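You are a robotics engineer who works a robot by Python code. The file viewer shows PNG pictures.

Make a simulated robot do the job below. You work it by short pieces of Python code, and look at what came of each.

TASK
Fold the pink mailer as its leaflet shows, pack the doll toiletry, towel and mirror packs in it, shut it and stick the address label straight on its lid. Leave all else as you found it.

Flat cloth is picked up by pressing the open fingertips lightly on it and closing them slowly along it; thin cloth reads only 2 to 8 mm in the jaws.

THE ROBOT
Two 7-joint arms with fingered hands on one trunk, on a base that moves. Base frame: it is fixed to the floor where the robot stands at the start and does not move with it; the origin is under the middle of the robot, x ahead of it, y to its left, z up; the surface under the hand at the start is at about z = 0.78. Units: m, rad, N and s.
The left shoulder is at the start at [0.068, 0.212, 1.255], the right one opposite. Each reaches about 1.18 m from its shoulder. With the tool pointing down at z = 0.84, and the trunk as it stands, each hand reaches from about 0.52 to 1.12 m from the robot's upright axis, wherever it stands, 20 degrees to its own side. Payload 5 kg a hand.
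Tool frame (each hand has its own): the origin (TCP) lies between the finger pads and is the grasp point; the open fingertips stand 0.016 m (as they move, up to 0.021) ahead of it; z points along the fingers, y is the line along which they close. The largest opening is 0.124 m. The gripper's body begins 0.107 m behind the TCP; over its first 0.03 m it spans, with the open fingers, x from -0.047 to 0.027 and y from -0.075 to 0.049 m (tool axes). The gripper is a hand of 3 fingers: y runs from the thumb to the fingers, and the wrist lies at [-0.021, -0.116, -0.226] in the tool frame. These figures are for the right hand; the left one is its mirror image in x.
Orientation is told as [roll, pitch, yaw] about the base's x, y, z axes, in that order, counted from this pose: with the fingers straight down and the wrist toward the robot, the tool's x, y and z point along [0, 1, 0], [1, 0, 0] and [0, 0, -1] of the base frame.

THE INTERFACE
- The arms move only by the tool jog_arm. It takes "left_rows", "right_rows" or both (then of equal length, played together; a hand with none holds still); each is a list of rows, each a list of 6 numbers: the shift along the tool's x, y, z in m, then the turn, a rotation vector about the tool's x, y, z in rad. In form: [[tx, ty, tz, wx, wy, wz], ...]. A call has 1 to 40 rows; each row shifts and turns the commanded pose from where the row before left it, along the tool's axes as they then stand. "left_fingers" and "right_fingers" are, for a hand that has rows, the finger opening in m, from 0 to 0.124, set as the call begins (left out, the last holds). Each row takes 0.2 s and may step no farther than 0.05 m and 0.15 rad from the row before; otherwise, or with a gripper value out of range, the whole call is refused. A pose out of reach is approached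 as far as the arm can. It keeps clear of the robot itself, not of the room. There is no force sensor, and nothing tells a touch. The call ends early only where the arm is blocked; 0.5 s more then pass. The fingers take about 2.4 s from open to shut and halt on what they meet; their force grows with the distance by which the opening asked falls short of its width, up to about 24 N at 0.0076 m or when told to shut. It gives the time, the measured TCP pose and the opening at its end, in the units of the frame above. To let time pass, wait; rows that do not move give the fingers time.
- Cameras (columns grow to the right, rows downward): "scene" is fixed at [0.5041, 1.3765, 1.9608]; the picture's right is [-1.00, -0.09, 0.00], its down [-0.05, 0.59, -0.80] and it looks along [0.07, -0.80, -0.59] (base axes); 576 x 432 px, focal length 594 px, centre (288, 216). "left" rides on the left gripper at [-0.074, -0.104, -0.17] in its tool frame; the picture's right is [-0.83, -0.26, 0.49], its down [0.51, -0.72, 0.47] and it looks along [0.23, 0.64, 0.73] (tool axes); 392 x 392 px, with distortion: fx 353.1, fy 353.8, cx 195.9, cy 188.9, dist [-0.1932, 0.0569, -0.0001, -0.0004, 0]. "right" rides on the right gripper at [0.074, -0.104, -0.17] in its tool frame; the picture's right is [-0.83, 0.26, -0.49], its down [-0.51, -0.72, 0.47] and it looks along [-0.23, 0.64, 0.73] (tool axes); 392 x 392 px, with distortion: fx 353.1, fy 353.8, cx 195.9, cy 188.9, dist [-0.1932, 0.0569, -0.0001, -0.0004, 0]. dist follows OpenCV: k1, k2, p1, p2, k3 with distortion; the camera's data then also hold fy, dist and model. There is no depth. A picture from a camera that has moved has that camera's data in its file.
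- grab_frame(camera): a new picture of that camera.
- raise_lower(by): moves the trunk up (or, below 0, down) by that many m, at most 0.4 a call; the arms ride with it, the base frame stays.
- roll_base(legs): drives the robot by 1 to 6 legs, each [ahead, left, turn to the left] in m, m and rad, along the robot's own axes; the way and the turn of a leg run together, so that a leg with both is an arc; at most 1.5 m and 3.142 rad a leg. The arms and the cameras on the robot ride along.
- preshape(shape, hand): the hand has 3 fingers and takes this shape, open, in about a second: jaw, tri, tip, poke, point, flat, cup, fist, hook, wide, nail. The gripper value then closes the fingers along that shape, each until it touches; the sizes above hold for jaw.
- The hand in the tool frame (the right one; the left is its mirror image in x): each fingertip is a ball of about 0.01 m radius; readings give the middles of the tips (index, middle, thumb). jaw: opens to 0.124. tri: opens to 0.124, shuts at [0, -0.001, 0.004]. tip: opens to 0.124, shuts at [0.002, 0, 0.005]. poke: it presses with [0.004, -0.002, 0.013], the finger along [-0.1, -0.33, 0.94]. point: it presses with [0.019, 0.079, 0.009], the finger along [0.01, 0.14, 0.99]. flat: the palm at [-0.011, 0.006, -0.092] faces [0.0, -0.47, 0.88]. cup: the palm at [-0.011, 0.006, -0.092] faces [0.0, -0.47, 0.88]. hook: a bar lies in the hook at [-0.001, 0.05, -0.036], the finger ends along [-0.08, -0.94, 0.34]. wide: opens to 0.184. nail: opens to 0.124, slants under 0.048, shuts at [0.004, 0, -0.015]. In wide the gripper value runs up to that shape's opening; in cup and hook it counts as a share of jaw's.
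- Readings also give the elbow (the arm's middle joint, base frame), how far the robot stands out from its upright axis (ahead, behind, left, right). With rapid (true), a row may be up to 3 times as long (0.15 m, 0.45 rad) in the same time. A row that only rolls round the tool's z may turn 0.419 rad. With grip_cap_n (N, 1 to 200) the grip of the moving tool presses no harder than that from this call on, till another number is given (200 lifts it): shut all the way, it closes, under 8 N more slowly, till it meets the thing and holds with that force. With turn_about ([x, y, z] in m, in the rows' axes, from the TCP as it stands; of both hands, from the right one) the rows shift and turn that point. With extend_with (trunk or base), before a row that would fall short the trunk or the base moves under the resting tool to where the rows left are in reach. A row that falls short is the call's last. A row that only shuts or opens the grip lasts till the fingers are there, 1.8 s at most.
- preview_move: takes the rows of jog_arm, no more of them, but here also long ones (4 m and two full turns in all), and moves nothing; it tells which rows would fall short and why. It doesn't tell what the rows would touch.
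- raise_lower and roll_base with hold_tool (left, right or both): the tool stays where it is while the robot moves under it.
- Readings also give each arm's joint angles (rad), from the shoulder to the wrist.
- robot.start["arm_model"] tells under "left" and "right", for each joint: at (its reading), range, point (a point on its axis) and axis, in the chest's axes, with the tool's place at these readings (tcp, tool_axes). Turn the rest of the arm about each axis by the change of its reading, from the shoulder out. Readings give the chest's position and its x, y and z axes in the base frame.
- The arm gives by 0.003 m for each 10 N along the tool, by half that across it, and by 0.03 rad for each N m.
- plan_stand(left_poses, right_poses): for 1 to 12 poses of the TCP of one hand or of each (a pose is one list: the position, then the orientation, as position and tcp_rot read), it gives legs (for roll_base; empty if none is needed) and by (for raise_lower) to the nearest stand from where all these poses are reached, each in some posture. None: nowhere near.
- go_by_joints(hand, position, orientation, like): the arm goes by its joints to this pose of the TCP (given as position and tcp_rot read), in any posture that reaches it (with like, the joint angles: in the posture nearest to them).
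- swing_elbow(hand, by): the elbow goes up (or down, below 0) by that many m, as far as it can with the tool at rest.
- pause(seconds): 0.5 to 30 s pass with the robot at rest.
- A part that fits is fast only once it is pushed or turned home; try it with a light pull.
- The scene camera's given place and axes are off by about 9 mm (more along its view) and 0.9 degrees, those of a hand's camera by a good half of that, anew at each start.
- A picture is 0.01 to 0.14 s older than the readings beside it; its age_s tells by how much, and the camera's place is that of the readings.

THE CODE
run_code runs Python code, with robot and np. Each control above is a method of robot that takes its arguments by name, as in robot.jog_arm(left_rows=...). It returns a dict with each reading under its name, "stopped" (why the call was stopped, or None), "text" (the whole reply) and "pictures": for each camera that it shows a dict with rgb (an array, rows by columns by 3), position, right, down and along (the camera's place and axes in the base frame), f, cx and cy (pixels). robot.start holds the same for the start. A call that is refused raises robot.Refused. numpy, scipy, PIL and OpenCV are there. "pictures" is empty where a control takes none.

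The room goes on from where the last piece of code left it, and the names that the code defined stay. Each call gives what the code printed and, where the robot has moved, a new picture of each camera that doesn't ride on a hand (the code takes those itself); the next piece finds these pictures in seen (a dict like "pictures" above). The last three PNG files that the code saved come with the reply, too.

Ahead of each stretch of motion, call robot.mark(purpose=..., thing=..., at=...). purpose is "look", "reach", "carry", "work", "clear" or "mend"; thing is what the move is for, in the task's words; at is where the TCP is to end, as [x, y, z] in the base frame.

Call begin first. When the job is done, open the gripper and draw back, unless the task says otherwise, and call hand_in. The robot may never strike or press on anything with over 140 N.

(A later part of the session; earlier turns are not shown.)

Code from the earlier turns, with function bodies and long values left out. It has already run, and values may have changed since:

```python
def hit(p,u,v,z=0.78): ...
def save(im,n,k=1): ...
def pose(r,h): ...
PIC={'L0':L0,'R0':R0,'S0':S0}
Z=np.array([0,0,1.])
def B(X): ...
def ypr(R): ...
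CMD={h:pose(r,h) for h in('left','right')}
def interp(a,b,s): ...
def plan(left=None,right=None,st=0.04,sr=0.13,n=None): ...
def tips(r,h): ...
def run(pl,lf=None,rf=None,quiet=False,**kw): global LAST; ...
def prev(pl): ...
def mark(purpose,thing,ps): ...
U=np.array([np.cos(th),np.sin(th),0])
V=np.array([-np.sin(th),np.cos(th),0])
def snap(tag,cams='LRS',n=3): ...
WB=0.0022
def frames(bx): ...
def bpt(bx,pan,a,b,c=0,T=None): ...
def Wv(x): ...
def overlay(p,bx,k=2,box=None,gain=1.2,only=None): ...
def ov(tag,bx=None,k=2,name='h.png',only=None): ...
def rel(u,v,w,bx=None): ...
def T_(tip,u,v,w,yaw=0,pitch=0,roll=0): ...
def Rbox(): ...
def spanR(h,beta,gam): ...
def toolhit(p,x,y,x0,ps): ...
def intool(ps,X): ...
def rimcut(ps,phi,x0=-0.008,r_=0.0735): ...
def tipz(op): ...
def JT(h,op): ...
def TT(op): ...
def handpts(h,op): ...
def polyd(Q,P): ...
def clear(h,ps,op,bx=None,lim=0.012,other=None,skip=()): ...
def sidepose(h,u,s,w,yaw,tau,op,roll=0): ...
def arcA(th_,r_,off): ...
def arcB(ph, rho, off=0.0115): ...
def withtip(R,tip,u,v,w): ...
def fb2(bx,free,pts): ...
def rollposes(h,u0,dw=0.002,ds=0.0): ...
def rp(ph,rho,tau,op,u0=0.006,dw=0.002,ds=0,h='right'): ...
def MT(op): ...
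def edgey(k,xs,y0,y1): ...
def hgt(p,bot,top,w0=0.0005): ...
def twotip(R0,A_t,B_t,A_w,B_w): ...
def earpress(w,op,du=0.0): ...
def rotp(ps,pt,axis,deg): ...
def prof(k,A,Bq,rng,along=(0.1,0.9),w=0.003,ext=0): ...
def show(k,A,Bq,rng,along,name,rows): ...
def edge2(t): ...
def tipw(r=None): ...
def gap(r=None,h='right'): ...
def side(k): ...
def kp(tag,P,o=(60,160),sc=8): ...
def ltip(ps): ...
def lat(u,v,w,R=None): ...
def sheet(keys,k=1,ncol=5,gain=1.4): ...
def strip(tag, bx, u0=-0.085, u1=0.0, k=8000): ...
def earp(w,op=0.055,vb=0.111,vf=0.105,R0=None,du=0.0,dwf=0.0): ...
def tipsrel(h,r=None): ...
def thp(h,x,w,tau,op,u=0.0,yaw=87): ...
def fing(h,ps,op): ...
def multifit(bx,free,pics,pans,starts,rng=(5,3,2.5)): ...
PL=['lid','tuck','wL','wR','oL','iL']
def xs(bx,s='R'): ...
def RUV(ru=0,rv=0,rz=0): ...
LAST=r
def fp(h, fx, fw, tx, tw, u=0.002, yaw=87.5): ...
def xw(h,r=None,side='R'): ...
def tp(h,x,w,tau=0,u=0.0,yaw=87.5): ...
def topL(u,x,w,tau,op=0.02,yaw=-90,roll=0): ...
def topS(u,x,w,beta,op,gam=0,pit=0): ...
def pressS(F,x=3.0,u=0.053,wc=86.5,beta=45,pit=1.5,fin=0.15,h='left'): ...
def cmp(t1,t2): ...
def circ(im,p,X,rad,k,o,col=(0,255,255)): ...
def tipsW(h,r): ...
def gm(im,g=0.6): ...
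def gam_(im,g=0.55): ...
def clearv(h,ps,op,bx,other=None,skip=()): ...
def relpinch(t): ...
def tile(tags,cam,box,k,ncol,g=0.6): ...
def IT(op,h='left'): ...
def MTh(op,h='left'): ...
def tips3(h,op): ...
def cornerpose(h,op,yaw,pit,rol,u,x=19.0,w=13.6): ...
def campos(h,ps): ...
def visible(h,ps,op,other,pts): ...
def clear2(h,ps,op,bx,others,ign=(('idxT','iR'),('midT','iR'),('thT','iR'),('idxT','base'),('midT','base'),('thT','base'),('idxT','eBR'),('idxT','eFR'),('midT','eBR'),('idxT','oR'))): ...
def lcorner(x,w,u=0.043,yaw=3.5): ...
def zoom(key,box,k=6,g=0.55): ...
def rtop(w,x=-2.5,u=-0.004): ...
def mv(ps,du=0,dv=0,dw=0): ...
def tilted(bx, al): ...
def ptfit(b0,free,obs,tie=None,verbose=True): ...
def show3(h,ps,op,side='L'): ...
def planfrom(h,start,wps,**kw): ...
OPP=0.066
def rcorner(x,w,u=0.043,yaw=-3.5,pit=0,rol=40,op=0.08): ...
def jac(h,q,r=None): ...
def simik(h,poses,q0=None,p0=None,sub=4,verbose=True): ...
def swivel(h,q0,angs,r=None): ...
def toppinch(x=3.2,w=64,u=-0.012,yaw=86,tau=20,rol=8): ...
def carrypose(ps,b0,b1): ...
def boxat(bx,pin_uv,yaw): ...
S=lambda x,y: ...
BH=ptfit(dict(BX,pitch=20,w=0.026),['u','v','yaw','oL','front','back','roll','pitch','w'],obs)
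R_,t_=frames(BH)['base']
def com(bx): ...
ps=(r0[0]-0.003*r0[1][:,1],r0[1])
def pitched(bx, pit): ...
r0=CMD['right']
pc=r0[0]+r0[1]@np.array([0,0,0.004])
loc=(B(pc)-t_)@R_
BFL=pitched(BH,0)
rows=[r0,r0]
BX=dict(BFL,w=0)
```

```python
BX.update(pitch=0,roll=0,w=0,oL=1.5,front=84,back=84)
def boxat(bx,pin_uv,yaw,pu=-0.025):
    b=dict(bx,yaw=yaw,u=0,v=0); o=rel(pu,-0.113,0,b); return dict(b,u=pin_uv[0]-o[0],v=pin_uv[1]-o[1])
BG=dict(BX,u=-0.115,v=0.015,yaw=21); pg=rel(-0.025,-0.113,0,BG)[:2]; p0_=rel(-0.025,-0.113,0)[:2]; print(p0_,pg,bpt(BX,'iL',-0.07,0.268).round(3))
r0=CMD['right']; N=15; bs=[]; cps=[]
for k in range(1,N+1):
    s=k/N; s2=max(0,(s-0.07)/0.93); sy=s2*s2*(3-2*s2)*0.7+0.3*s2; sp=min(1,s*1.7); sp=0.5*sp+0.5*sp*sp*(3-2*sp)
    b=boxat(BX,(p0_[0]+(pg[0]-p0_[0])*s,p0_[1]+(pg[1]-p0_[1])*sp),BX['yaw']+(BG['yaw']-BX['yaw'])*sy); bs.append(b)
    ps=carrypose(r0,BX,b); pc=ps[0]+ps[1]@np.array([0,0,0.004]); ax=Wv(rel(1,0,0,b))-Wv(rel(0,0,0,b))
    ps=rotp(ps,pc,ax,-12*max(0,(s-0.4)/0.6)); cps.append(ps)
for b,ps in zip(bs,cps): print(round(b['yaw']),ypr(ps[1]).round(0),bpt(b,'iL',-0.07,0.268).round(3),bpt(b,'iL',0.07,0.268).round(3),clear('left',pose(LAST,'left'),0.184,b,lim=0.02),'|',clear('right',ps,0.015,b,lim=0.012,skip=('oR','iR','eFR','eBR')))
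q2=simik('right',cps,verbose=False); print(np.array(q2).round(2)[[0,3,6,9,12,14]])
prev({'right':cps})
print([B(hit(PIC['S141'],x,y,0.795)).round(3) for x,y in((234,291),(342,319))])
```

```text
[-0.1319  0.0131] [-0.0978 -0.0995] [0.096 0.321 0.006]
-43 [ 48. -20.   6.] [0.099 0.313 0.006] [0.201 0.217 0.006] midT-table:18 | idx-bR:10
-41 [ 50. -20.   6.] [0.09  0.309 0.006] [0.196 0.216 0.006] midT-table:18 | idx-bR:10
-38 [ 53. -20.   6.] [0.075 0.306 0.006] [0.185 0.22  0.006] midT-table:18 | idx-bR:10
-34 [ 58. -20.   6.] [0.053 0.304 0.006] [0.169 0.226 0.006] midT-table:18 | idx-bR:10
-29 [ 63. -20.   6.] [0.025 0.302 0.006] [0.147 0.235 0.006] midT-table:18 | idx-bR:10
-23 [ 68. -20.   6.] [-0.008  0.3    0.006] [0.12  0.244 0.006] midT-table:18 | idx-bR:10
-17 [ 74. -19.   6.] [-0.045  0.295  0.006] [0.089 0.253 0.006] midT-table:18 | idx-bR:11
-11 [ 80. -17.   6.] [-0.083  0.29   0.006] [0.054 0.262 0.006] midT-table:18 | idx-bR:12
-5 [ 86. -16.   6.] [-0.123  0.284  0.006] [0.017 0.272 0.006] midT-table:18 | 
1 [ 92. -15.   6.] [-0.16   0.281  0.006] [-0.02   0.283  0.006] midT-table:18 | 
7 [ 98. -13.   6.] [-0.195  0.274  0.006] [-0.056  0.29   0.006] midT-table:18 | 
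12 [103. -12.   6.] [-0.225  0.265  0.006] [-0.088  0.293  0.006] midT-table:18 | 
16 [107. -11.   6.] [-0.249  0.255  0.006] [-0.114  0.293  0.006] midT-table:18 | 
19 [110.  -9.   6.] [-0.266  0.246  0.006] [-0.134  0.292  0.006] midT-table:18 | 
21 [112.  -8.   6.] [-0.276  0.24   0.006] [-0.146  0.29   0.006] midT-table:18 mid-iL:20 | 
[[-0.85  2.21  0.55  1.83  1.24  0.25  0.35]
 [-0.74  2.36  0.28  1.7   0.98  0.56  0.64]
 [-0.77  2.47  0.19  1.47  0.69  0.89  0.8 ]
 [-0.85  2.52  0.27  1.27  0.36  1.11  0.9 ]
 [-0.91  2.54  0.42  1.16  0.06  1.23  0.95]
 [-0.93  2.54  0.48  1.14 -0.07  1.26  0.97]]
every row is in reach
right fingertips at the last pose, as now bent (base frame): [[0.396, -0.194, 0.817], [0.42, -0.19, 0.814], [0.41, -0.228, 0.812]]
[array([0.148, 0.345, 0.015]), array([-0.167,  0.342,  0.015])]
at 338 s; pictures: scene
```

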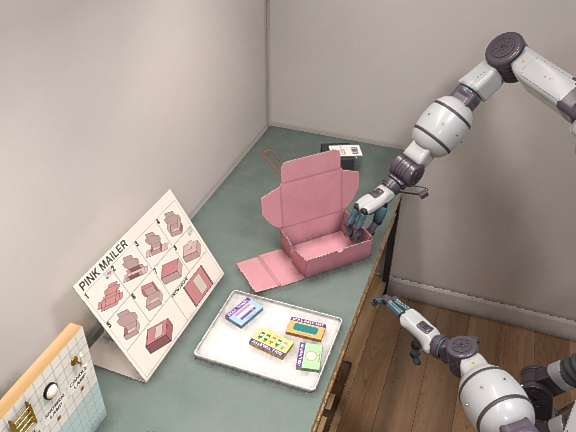

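```python
mark('mend','pink mailer, back to its working place',cps[-1])
run({'right':cps})
snap('142'); print(LAST['right_fingertips'],gap())
BX=dict(BG); print(xw('right'))
BX=multifit(BX,['u','v','yaw','back'],['S142'],PL,[{},{'yaw':17},{'yaw':13,'u':-0.1},{'yaw':10,'u':-0.093}]); print(xw('right'))
save(overlay(PIC['S142'],BX,4,(280,130,440,330)),'s.png'); ov('142',BX)
```

```text
t 341.5 stopped None
right [-0.099  -0.0956  0.0376] [112.3  -8.2   6.4] err mm [-0.8  1.6  0.1] deg 0.2 open 0.009 elbow [-0.35 -0.26  0.51] q [-0.962, 2.52, 0.55, 1.129, -0.124, 1.269, 1.002]
   tips [[-0.1114, -0.087, 0.0363], [-0.0903, -0.0775, 0.0334], [-0.0931, -0.1106, 0.0315]]
EXTRA ["right joints allow a turn about the tool's z of: [4.363, -0.873]"]
[[0.0078, 0.0124, 0.004], [-0.0155, 0.0128, 0.0044], [-0.0001, -0.0168, 0.0038]] 0.0082
[[-33.2, 19.5, 36.3], [-10.1, 20.8, 33.4], [-24.6, -9.1, 31.5]]
80 0.67 {'u': -0.1012, 'v': 0.0226, 'yaw': 12.2347, 'back': 84.4026}
78 0.71 {'u': -0.1018, 'v': 0.0226, 'yaw': 12.0631, 'back': 84.3228}
[[-33.2, 11.1, 36.3], [-10.6, 16.0, 33.4], [-20.4, -15.9, 31.5]]
at 342 s; pictures: scene, s.png, h.png
```

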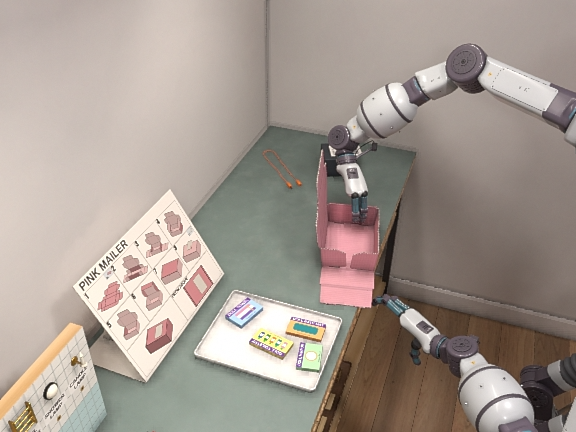

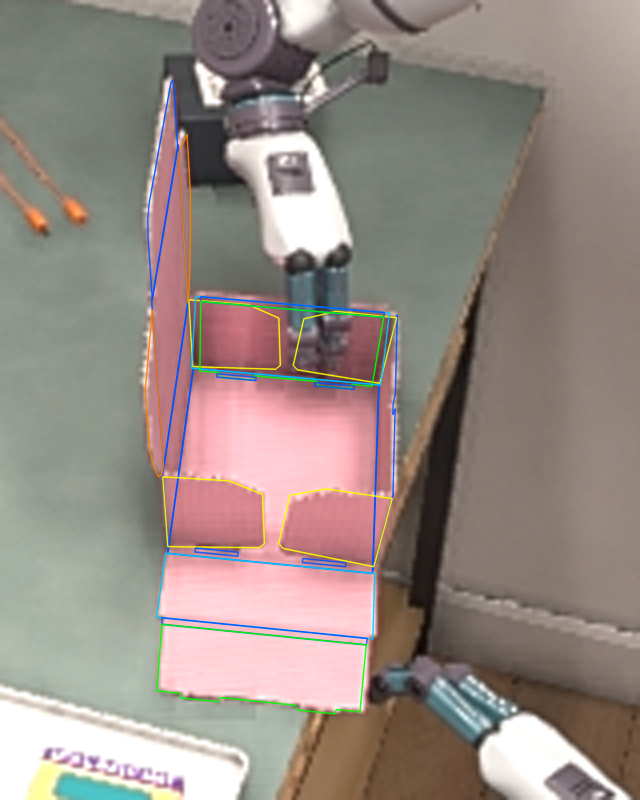

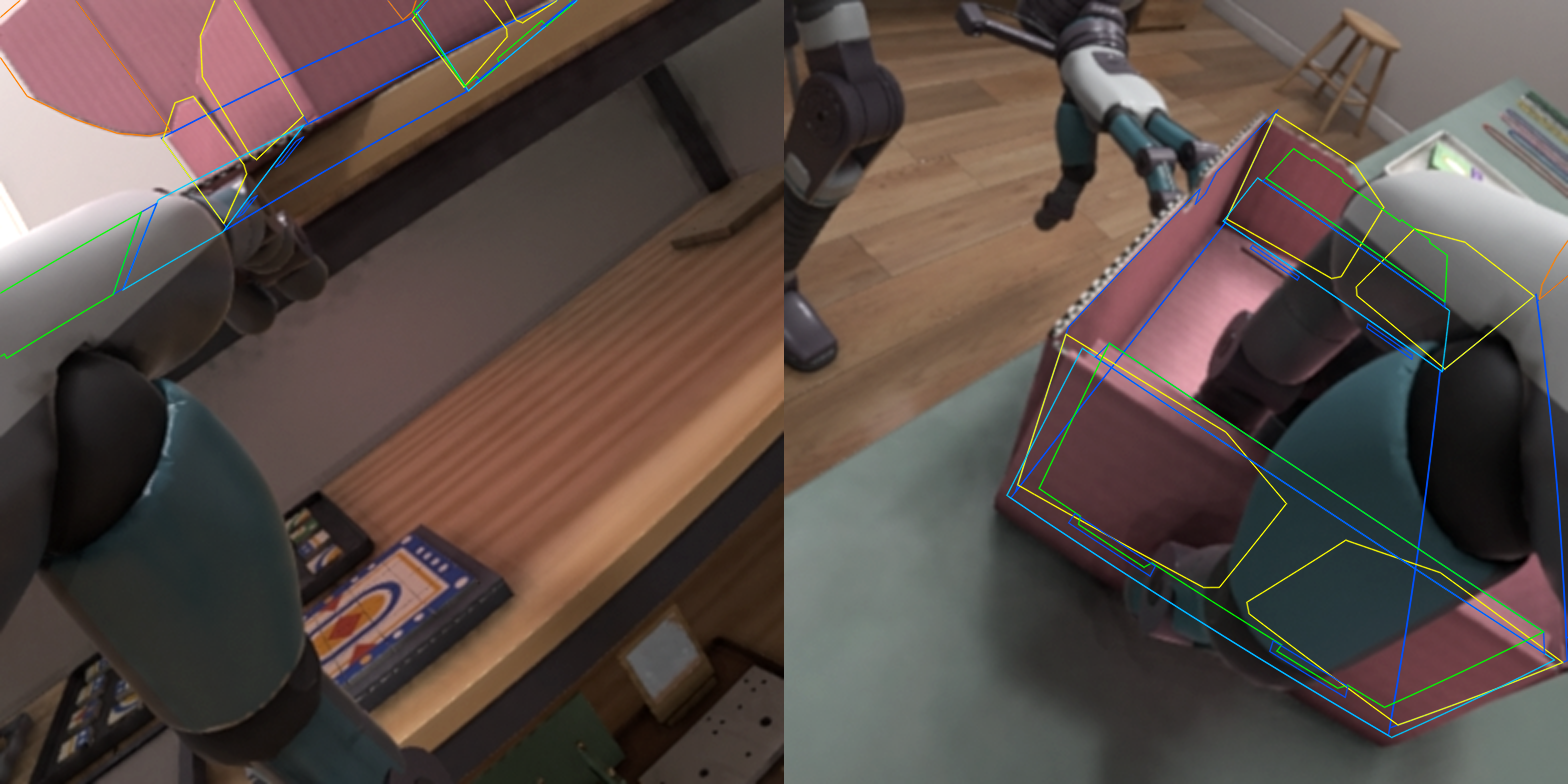

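```python
BX.update(v=0.0195,u=-0.1018)
r0=CMD['right']; pc=r0[0]+r0[1]@np.array([0,0,0.004]); cps=[]
for s in(0.15,0.42,0.72,0.92,1):
    ps=rotp(r0,pc,Z,9.5*s); cps.append((ps[0]+s*(0.001*U+0.001*V),ps[1]))
_=simik('right',cps)
mark('mend','pink mailer, back to its working place',cps[-1])
run({'right':cps})
snap('143'); print(LAST['right_fingertips'],gap())
BX=multifit(BX,['u','v','yaw','back'],['S143'],PL,[{'yaw':21,'u':-0.119,'v':0.02},{'yaw':19,'u':-0.115,'v':0.02},{'yaw':16,'u':-0.11}]); print(xw('right'))
save(overlay(PIC['S143'],BX,4,(280,130,440,330)),'s.png'); ov('143',BX)
```

```text
0 [114.  -8.   6.] [-0.97  2.52  0.56  1.12 -0.15  1.29  1.  ] dq 0.02 elbow [-0.34 -0.26  0.51] wrist [ 0.   -0.21  0.24]
1 [116.  -8.   6.] [-0.98  2.53  0.59  1.1  -0.18  1.32  0.99] dq 0.04 elbow [-0.34 -0.25  0.51] wrist [ 0.01 -0.21  0.24]
2 [119.  -8.   6.] [-1.    2.53  0.62  1.08 -0.22  1.35  0.97] dq 0.04 elbow [-0.34 -0.25  0.5 ] wrist [ 0.01 -0.2   0.24]
3 [121.  -8.   6.] [-1.01  2.53  0.64  1.07 -0.25  1.37  0.96] dq 0.03 elbow [-0.34 -0.25  0.5 ] wrist [ 0.02 -0.2   0.24]
4 [122.  -8.   6.] [-1.01  2.54  0.65  1.07 -0.26  1.38  0.96] dq 0.01 elbow [-0.34 -0.25  0.5 ] wrist [ 0.02 -0.19  0.24]
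t 342.9 stopped None
right [-0.0984 -0.0957  0.0374] [121.8  -7.7   6.3] err mm [-1.3  0.5 -0.1] deg 0.4 open 0.009 elbow [-0.34 -0.25  0.5 ] q [-0.993, 2.541, 0.618, 1.084, -0.241, 1.368, 0.949]
   tips [[-0.1121, -0.0892, 0.036], [-0.0929, -0.0764, 0.0331], [-0.0902, -0.1096, 0.0314]]
EXTRA ["right joints allow a turn about the tool's z of: [1.745, -0.524]"]
[[0.0078, 0.0124, 0.004], [-0.0155, 0.0128, 0.0044], [-0.0001, -0.0168, 0.0038]] 0.0082
97 0.41 {'u': -0.1188, 'v': 0.0221, 'yaw': 21.1895, 'back': 81.5689}
96 0.4 {'u': -0.1188, 'v': 0.0221, 'yaw': 21.1903, 'back': 81.5531}
[[-34.0, 9.8, 36.0], [-11.4, 14.9, 33.1], [-20.9, -17.1, 31.4]]
at 343 s; pictures: scene, s.png, h.png
```

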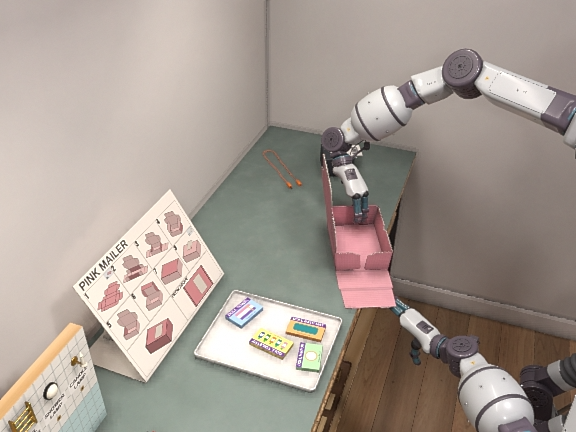

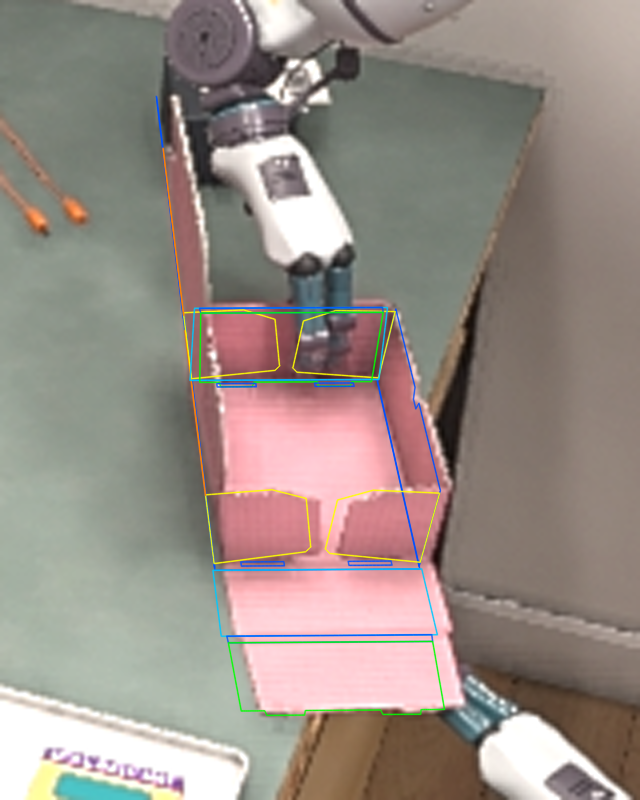

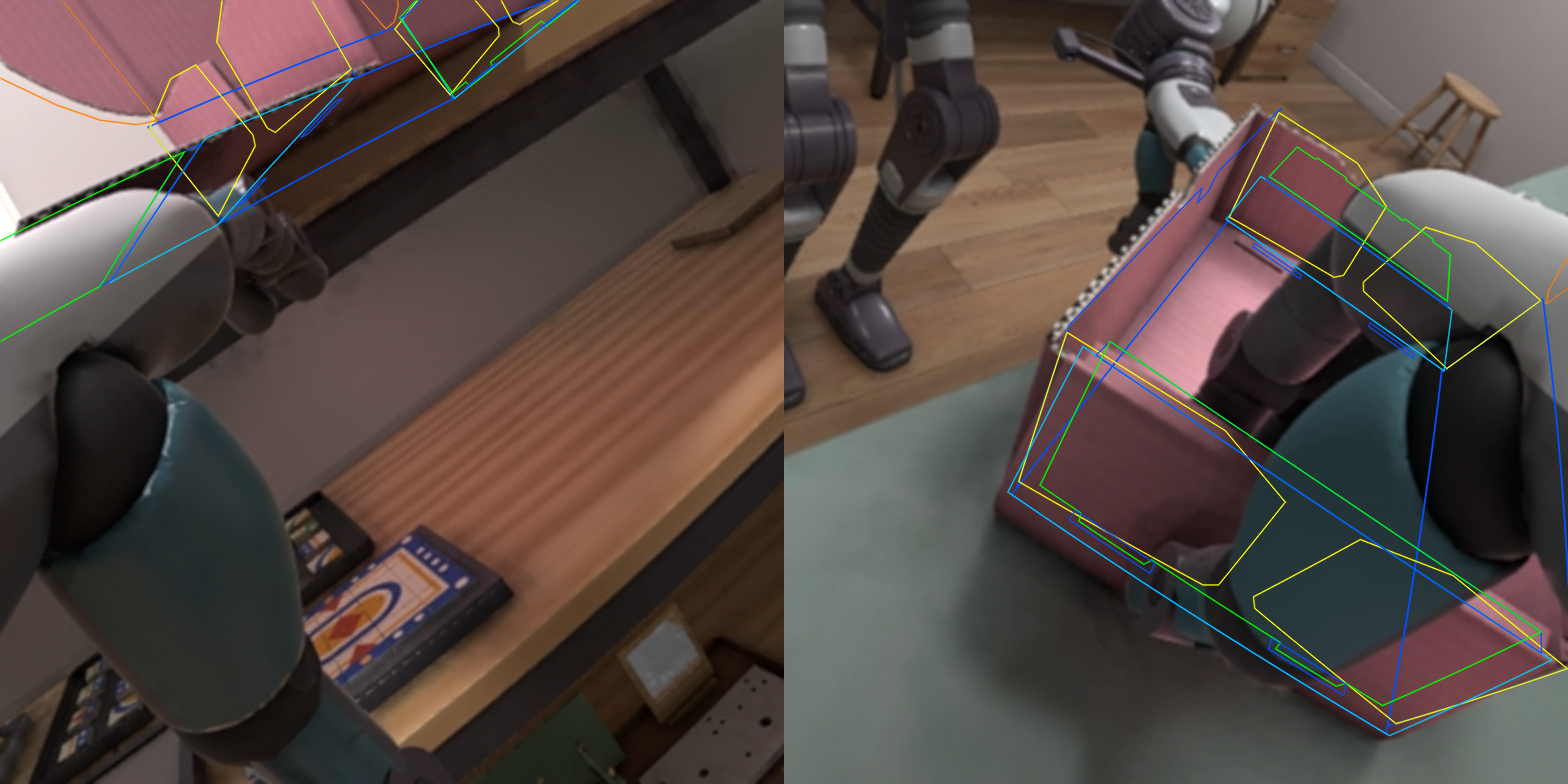

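```python
S=lambda x,y:(280+x/4,130+y/4)
obs=[('S143',1,'iL',-0.0702,0.265,*S(464,707)),('S143',1,'iL',0.0702,0.265,*S(259,711)),('S143',1,'front',-0.1495,0.113,*S(452,488)),('S143',1,'front',-0.1495,-0.113,*S(400,305)),('S143',1,'back',0.1485,0.113,*S(222,494)),
     ('R143',2,'oR',-0.0775,-0.116,995-784,498),('R143',2,'oR',0.0775,-0.116,1386-784,738),('R143',2,'front',-0.1495,0.113,1256-784,107),('R143',2,'base',-0.04,0.109,1259-784,255),('R143',2,'oR',-0.0775,-0.1885,1073-784,354),('L143',2,'base',-0.076,0.116,380,64)]
BX=ptfit(dict(BX,back=84),['u','v','yaw','front','back'],obs)
print(xw('right'))
save(overlay(PIC['S143'],BX,4,(280,130,440,330)),'s.png'); ov('143',BX)
print([bpt(BX,'base',a,b).round(3) for a,b in((-0.076,0.116),(-0.04,0.109),(0,0.11))], xw('left',side='L'))
```

```text
{'u': np.float64(-0.1227), 'v': np.float64(0.0173), 'yaw': np.float64(23.131), 'front': np.float64(81.7258), 'back': np.float64(83.6856)} [[-0.0, -0.9], [0.8, -0.2], [0.9, -0.6], [0.1, 0.0], [-0.0, -0.3], [0.2, 1.5], [-0.0, -1.8], [1.0, -4.1], [1.5, 0.2], [-2.5, 0.4], [-3.6, -0.2]]
[[-32.1, 13.8, 36.0], [-9.3, 18.1, 33.1], [-19.9, -13.5, 31.4]]
[array([-0.238,  0.094,  0.002]), array([-0.202,  0.102,  0.002]), array([-0.166,  0.118,  0.002])] [[-49.2, -63.4, -51.5], [-28.9, -78.4, -51.4], [-145.4, -191.2, -178.7]]
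at 343 s; pictures: s.png, h.png
```

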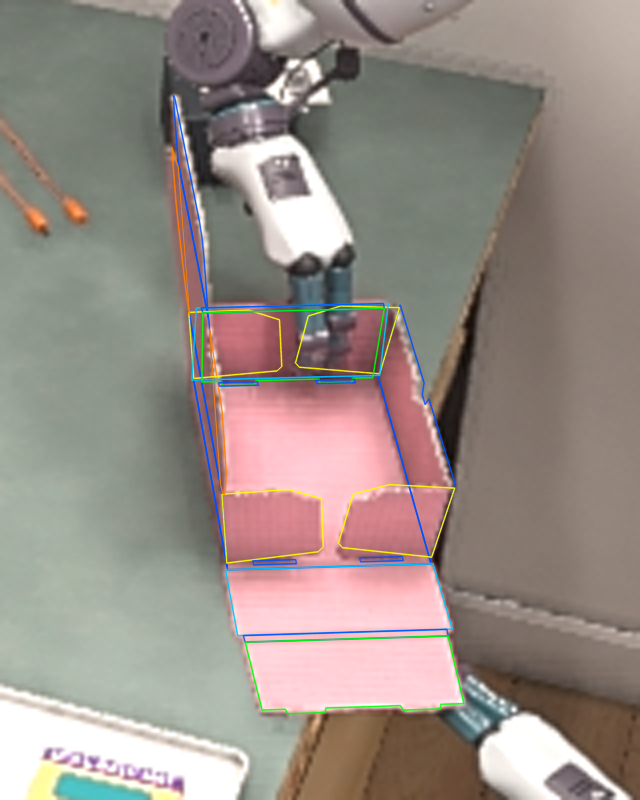

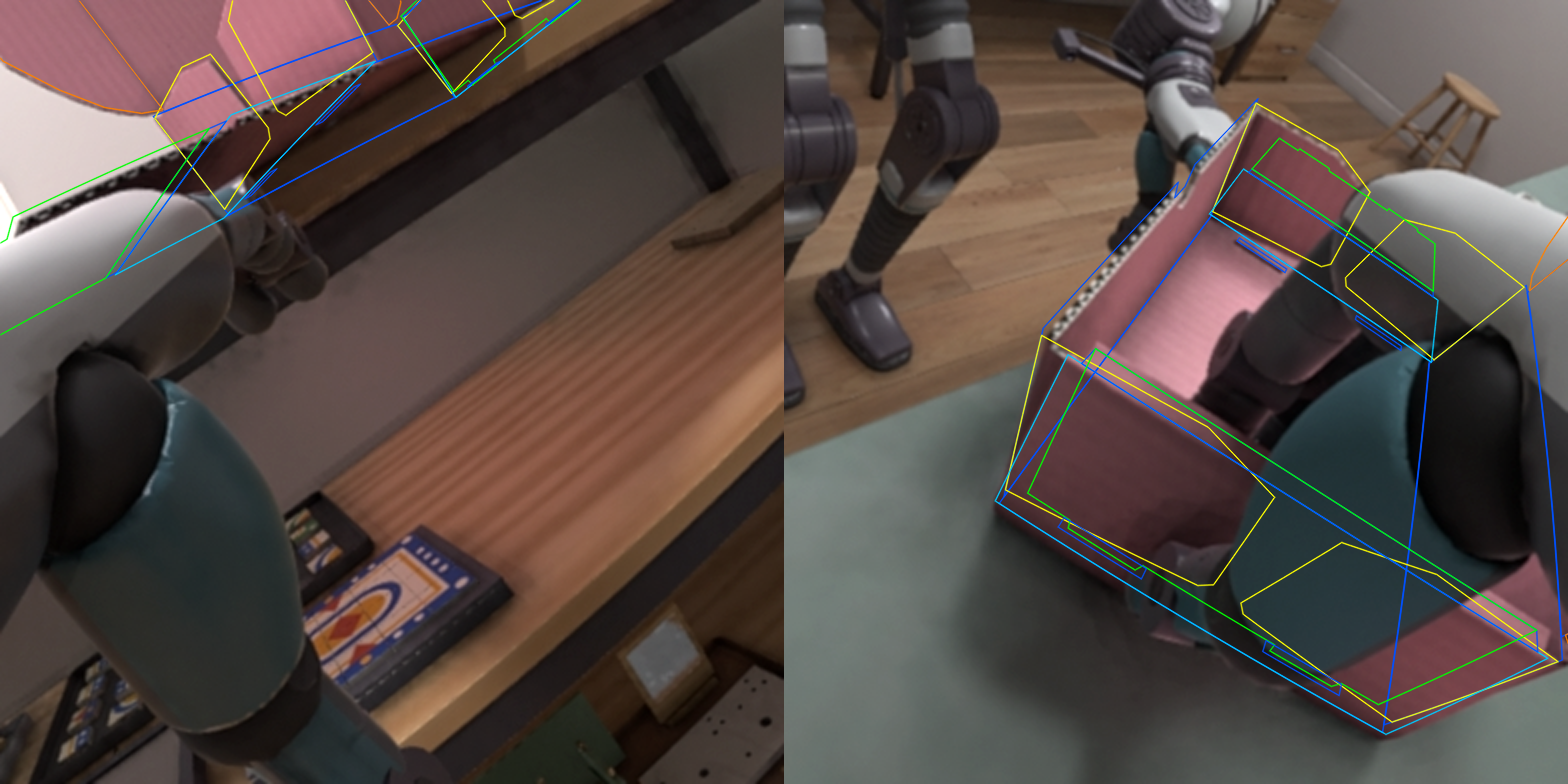

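```python
BX.update(front=83.5,back=84,oL=1)
r0=CMD['right']; pc=r0[0]+r0[1]@np.array([0,0,0.004])
def up_(dw,dy): 
    ps=rotp(r0,pc,Z,dy); return (ps[0]+dw*Z,ps[1])
rows=[r0,r0,r0,up_(0.006,-2),up_(0.025,-6),up_(0.055,-11),up_(0.08,-17),up_(0.092,-23)]
for ps in rows: print(show3('right',ps,0.045,'R'),clear('right',ps,0.045,BX,lim=0.015))
mark('clear','right side wall',rows[-1])
run({'right':rows},rf=0.045,grip_cap_n=200)
snap('144'); print(xw('right'))
save(overlay(PIC['S144'],BX,4,(280,130,440,330)),'s.png'); ov('144',BX)
```

```text
[[-35.0, 32.0, 39.0], [-11.0, 36.0, 36.0], [-16.0, -30.0, 29.0]] idxT-iR:14
[[-35.0, 32.0, 39.0], [-11.0, 36.0, 36.0], [-16.0, -30.0, 29.0]] idxT-iR:14
[[-35.0, 32.0, 39.0], [-11.0, 36.0, 36.0], [-16.0, -30.0, 29.0]] idxT-iR:14
[[-34.0, 33.0, 45.0], [-10.0, 36.0, 42.0], [-18.0, -30.0, 35.0]] idxT-iR:14
[[-32.0, 33.0, 64.0], [-7.0, 35.0, 61.0], [-20.0, -31.0, 54.0]] 
[[-29.0, 34.0, 94.0], [-5.0, 34.0, 91.0], [-23.0, -31.0, 84.0]] 
[[-26.0, 35.0, 119.0], [-1.0, 32.0, 116.0], [-26.0, -30.0, 109.0]] 
[[-22.0, 35.0, 131.0], [2.0, 30.0, 128.0], [-30.0, -30.0, 121.0]] 
t 346.2 stopped None
right [-0.0986 -0.0965  0.1276] [99.  -8.1  6.4] err mm [-1.4 -0.1 -1.9] deg 0.1 open 0.0442 elbow [-0.39 -0.31  0.58] q [-0.768, 2.393, 0.557, 1.321, -0.136, 1.147, 1.248]
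   tips [[-0.1131, -0.0655, 0.1286], [-0.089, -0.0605, 0.1257], [-0.0942, -0.1292, 0.119]]
EXTRA ["right joints allow a turn about the tool's z of: [1.396, -4.887]"]
[[-23.7, 36.1, 128.6], [0.4, 31.2, 125.7], [-31.3, -30.0, 119.0]]
at 346 s; pictures: scene, s.png, h.png
```

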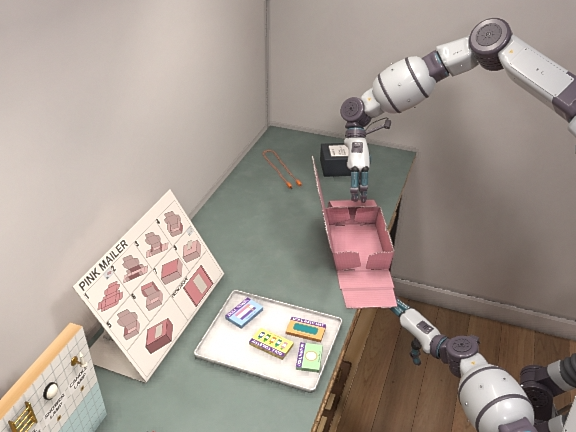

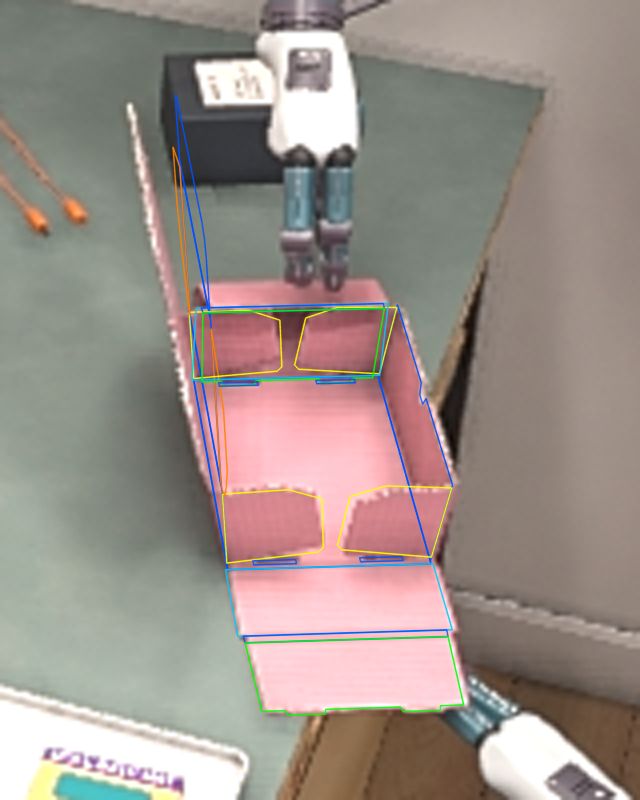

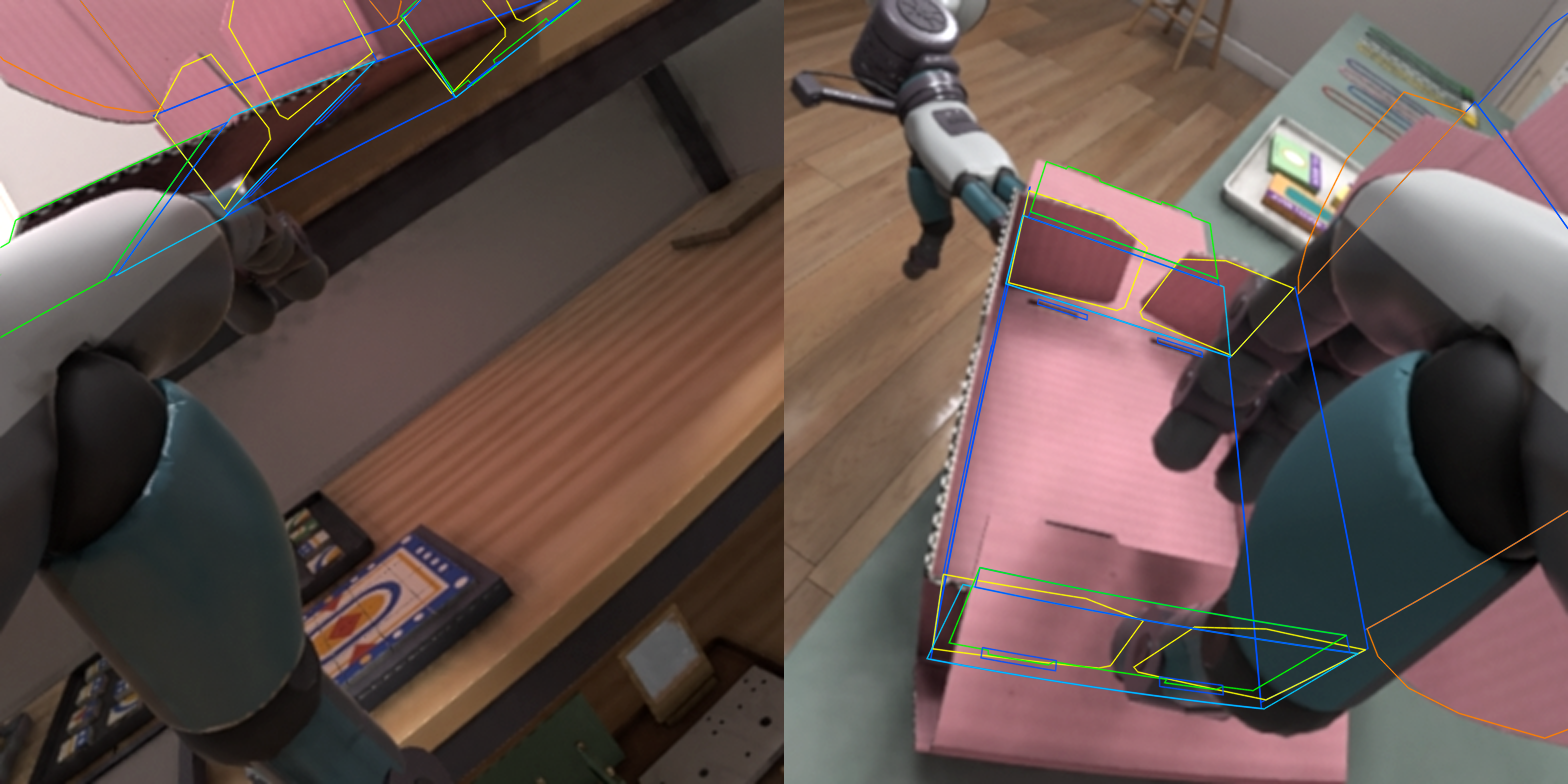

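```python
save(zoom('S144',(305,150,405,320),7,0.8),'s.png')
save(zoom('R144',(0,50,392,392),3.5,0.65),'a.png')
```

```text
at 346 s; pictures: s.png, a.png
```

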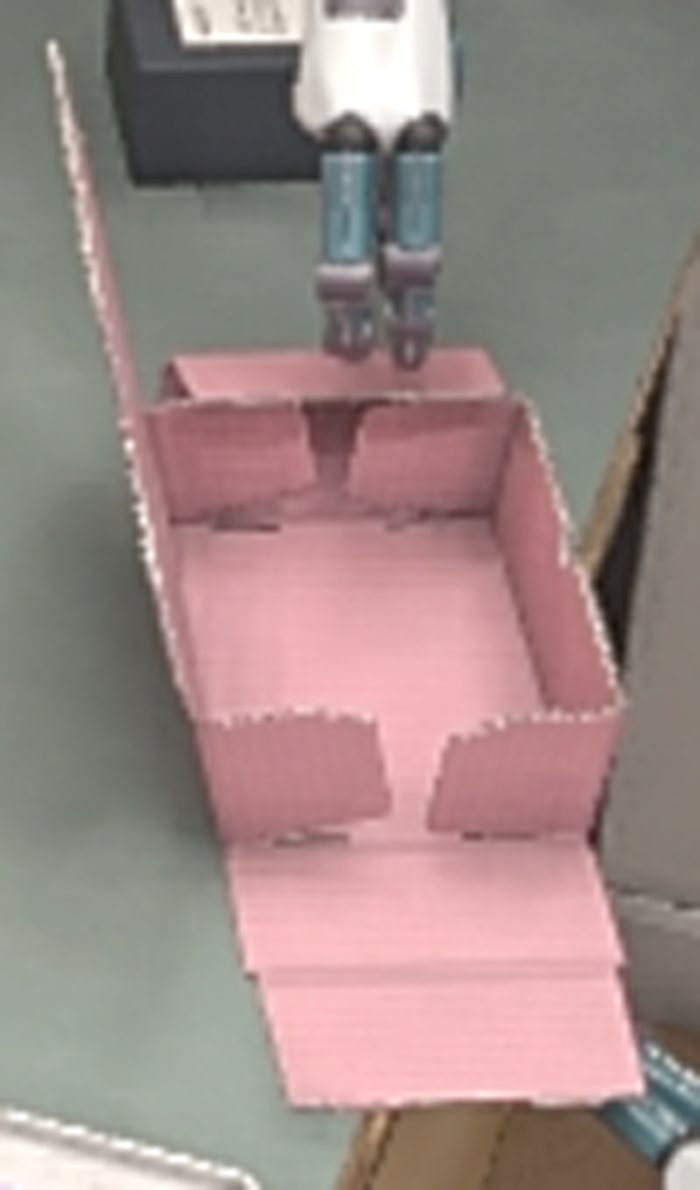

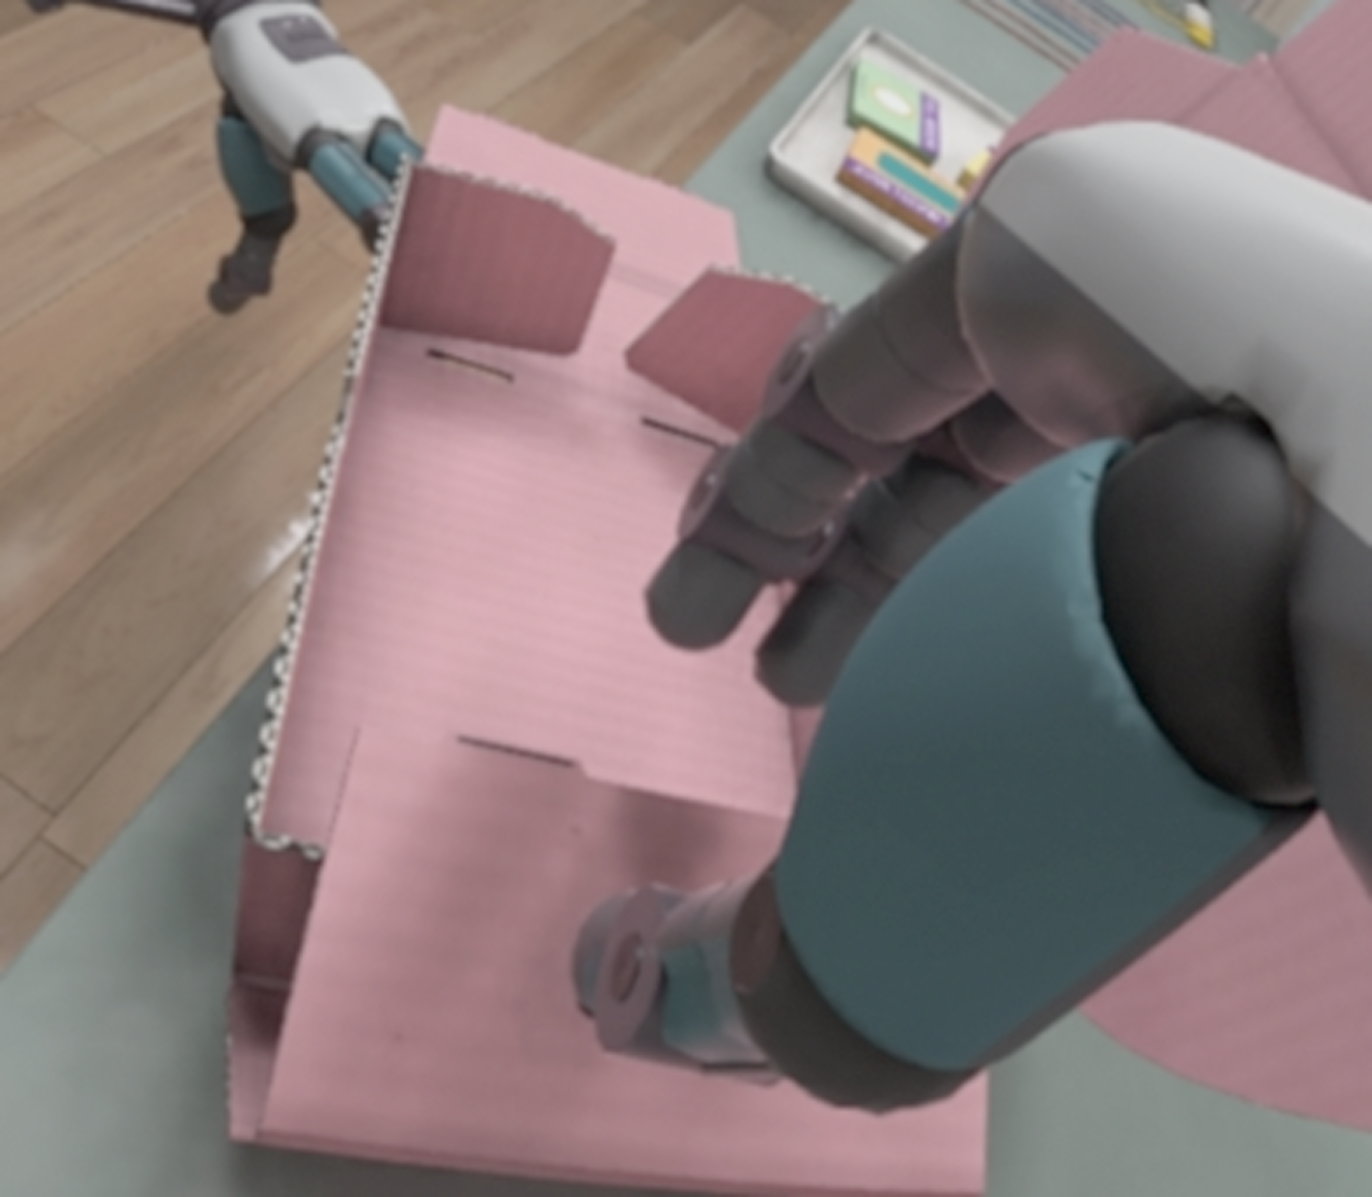

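```python
S=lambda x,y:(305+x/7,150+y/7); Q=lambda x,y:(x/3.5,50+y/3.5)
obs=[('S144',1,'iL',-0.0702,0.265,*S(645,1097)),('S144',1,'iL',0.0702,0.265,*S(288,1104)),('S144',1,'front',-0.1495,0.113,*S(622,706)),('S144',1,'front',-0.1495,-0.113,*S(526,400)),('S144',1,'back',0.1485,0.113,*S(192,718)),
 ('S144',1,'bR',-0.073,-0.1956,*S(487,350)),('S144',1,'bR',0.073,-0.1956,*S(174,356)),('S144',1,'iR',-0.0702,-0.265,*S(505,393)),('S144',1,'eBL',0.084,0.185,*S(390,812)),('S144',1,'eFL',-0.084,0.185,*S(431,822)),('S144',1,'eBR',0.084,-0.185,*S(314,482)),('S144',1,'eFR',-0.084,-0.185,*S(350,484)),('S144',1,'tuck',0.364,-0.083,*S(52,42)),
 ('R144',1,'iL',-0.0702,0.265,*Q(443,104)),('R144',1,'iL',0.0702,0.265,*Q(732,211)),('R144',1,'front',-0.1495,0.113,*Q(408,163)),('R144',1,'front',-0.1495,-0.113,*Q(256,838)),('R144',1,'base',-0.04,0.109,*Q(471,366)),('R144',1,'eFL',-0.1313,0.185,*Q(613,241)),('R144',1,'eFL',-0.082,0.183,*Q(576,352)),('R144',1,'eBL',0.082,0.183,*Q(626,355)),('R144',1,'eBL',0.1313,0.185,*Q(710,268)),
 ('R144',1,'iR',-0.0702,-0.265,*Q(358,728)),('R144',1,'oR',-0.0775,-0.1885,*Q(230,1138)),('R144',1,'iR',0.073,-0.1956,*Q(984,1180)),('R144',1,'lid',0.297,0.105,*Q(1265,54)),('R144',1,'wL',0.2683,0.1685,*Q(1125,31))]
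BX=ptfit(dict(BX,oR=52,bR=50,iR=52,back=77),['u','v','yaw','front','back','oR','bR','iR','eBL','eFL','eBR','eFR','oL'],obs)
save(overlay(PIC['S144'],BX,5,(290,130,420,330)),'s.png'); ov('144',BX); print(xs(BX,'R'))
```

```text
{'u': np.float64(-0.126), 'v': np.float64(0.0124), 'yaw': np.float64(23.5707), 'front': np.float64(83.5411), 'back': np.float64(76.0649), 'oR': np.float64(51.461), 'bR': np.float64(59.926), 'iR': np.float64(50.787), 'eBL': np.float64(88.8631), 'eFL': np.float64(84.8772), 'eBR': np.float64(91.7656), 'eFR': np.float64(84.6267), 'oL': np.float64(1.151)} [[1.0, -1.6], [1.7, -0.8], [1.0, -0.4], [0.3, -1.6], [1.6, 0.5], [-0.4, -0.0], [0.1, 0.4], [0.4, 0.3], [1.4, -1.7], [0.1, 0.1], [1.1, -0.1], [-0.5, 0.0], [-0.2, 0.4], [0.2, 0.6], [0.3, 0.8], [0.9, -3.0], [-0.5, 0.1], [0.1, 0.9], [1.7, 0.4], [-0.6, -0.4], [0.4, 0.5], [1.0, -1.1], [0.5, 0.1], [0.7, -0.4], [-1.2, 0.4], [-1.1, 1.0], [-0.0, -1.6]]
[[-0.0452, 0.0589], [-0.0426, 0.0655], [0.0235, 0.0867]]
at 346 s; pictures: s.png, h.png
```

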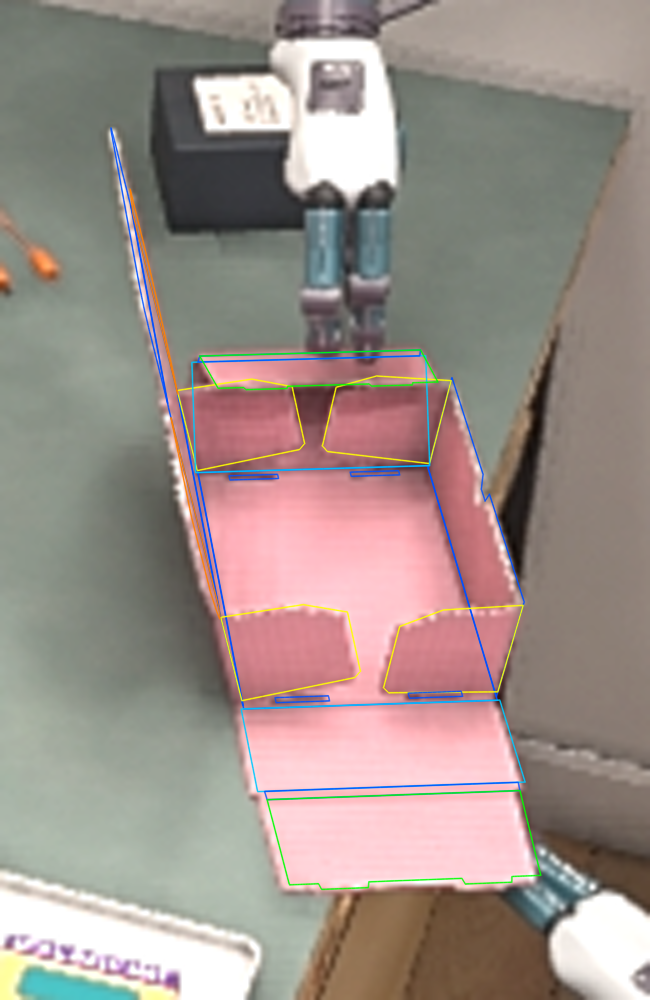

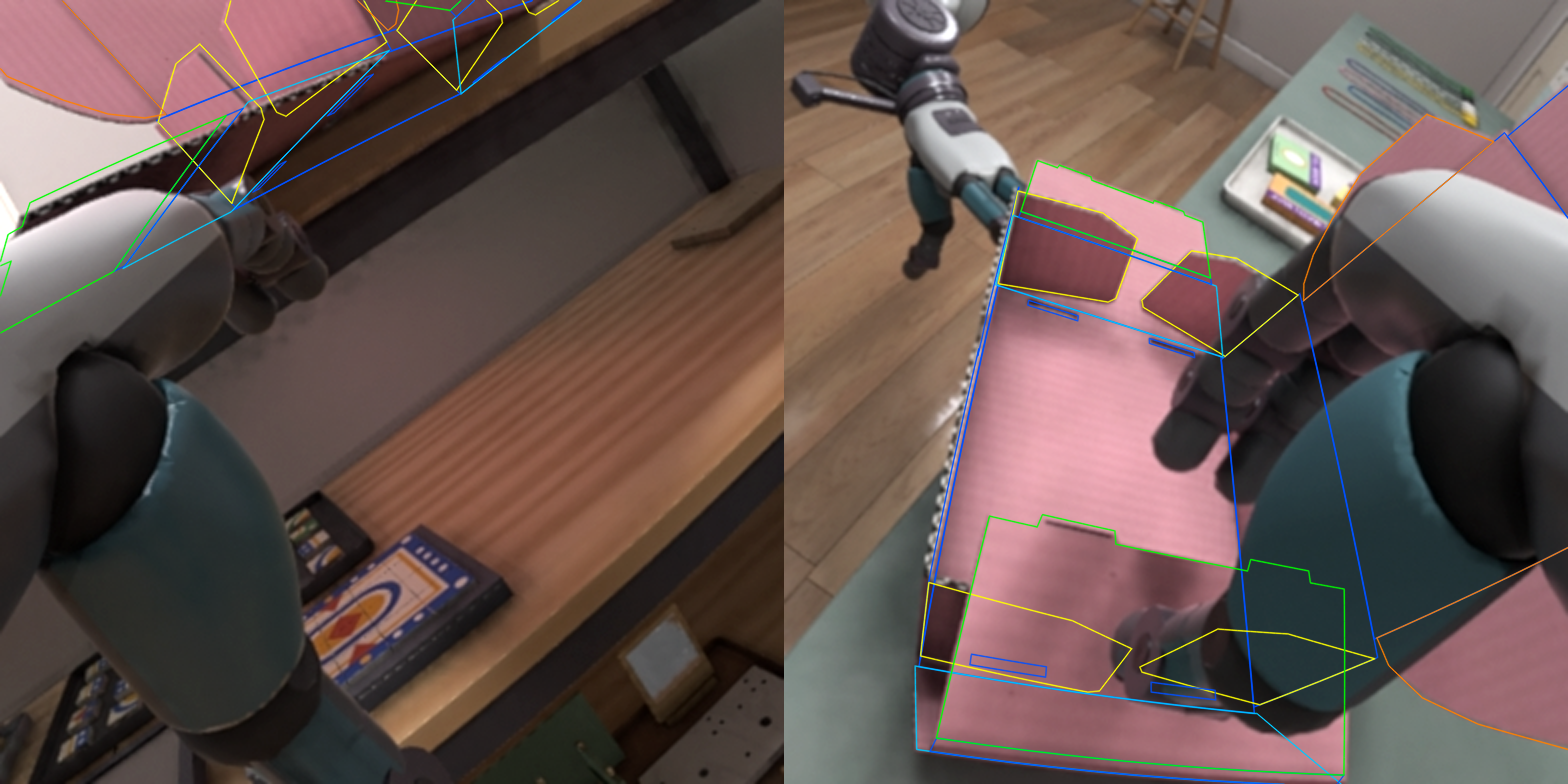

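```python
BX.update(u=-0.125,v=0.0135,yaw=23.5)
def lcorner(x,w,u=0.043,yaw=3.5,pit=0,rol=-40,op=0.08): return cornerpose('left',op,yaw,pit,rol,u,x=x,w=w)[0]
W1=sidepose('left',-0.108,0.085,-0.042,47,38,0.184); W2=sidepose('left',-0.125,0.05,0.065,33,28,0.13,-12)
W3=T_(np.zeros(3),-0.065,0.06,0.14,-10,-14,-30); W4=T_(np.zeros(3),-0.008,0.012,0.112,0,-7.4,-40)
W5=lcorner(98,45,0.038,0,-7.4,op=OPP); W6=lcorner(92,20,0.038,0,-7.4,op=OPP); W7=lcorner(92,8.5,0.038,0,-7.4,op=OPP)
lp=plan(left=[W1,W2,W3,W4,W5,W6],st=0.042,sr=0.135)['left']+[interp(W6,W7,0.6),W7]
OPR=0.075
def thpose(h,x,w,tau,op,u=-0.012,yaw=80): 
    k=1 if h=='left' else -1
    return T_(TT(op),u,k*(0.116-x/1000),w/1000,-k*yaw,-tau,0)
Ra_=thpose('right',-68,98,22,OPR,u=-0.028,yaw=76); Rs=thpose('right',-63,57,36,OPR,u=-0.022,yaw=76)
n=len(lp); rp_=[CMD['right']]*(n-9)+plan(right=[Ra_,Rs],n=7)['right']+[Rs]*2
pl={'left':lp,'right':rp_}
for i in range(n):
    op=max(OPP,0.184-0.0135*i)
    print(i,B(lp[i][0]).round(3),ypr(lp[i][1]).round(0),round(op,3),clear('left',lp[i],op,BX,lim=0.015,other=(rp_[i],OPR)),'|',clear('right',rp_[i],OPR,BX,lim=0.015))
print(show3('right',Rs,OPR,'R'))
print(np.array(simik('right',rp_,verbose=False))[-1].round(2)); print(np.array(simik('left',lp,verbose=False)).round(2)[::3])
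prev(pl)
```

```text
0 [-0.332  0.19  -0.124] [-25. -38.   0.] 0.184  | 
1 [-0.369  0.178 -0.117] [-23. -38.  -0.] 0.17  | 
2 [-0.37   0.163 -0.078] [-19. -36.  -4.] 0.157  | 
3 [-0.371  0.149 -0.039] [-16. -33.  -7.] 0.143  | 
4 [-0.372  0.135 -0.   ] [-12. -30. -10.] 0.13  | 
5 [-0.368  0.121  0.036] [ -9. -28. -13.] 0.116  | 
6 [-0.335  0.105  0.057] [ -4. -25. -17.] 0.103  | 
7 [-0.303  0.089  0.078] [  1. -23. -21.] 0.089 idxT-front:12 midT-eFL:14 | 
8 [-0.271  0.074  0.099] [  6. -20. -24.] 0.076  | 
9 [-0.239  0.058  0.12 ] [ 10. -17. -27.] 0.066  | 
10 [-0.207  0.042  0.139] [ 14. -14. -30.] 0.066  | 
11 [-0.17   0.031  0.125] [ 19. -11. -36.] 0.066  | 
12 [-0.136  0.02   0.107] [ 24.  -7. -40.] 0.066  | 
13 [-0.128  0.009  0.068] [ 24.  -7. -40.] 0.066  | thT-bR:11 thT-oR:11 thT-iR:11
14 [-0.123 -0.001  0.028] [ 24.  -7. -40.] 0.066 thT-base:7 thT-table:9 th-front:13 | thT-oR:7 thT-bR:7 thT-iR:11
15 [-0.123 -0.001  0.021] [ 24.  -7. -40.] 0.066 thT-base:-0 thT-table:2 th-front:11 | thT-oR:7 thT-bR:7 thT-iR:11
16 [-0.123 -0.001  0.017] [ 24.  -7. -40.] 0.066 thT-base:-5 thT-table:-3 th-front:10 | thT-oR:7 thT-bR:7 thT-iR:11
[[-12.0, 15.0, 112.0], [12.0, 9.0, 112.0], [-22.0, -63.0, 57.0]]
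[-1.1   2.38  0.68  0.96  0.28  1.52  0.89]
[[ 0.45  0.64 -1.06  2.   -1.01 -0.64  1.45]
 [ 0.44  0.58 -1.09  2.23 -0.76 -0.91  1.22]
 [ 0.55  0.39 -1.03  2.34 -0.48 -1.22  1.09]
 [ 0.7   0.14 -0.88  2.21 -0.31 -1.4   1.14]
 [ 0.74 -0.03 -0.73  1.94 -0.29 -1.28  1.34]
 [ 0.7  -0.03 -0.76  1.77 -0.36 -1.09  1.42]]
every row is in reach
left fingertips at the last pose, as now bent (base frame): [[0.502, -0.09, 0.83], [0.502, -0.071, 0.814], [0.302, -0.115, 0.797]]
right fingertips at the last pose, as now bent (base frame): [[0.412, -0.21, 0.883], [0.437, -0.211, 0.884], [0.417, -0.264, 0.845]]
at 346 s; pictures: scene
```

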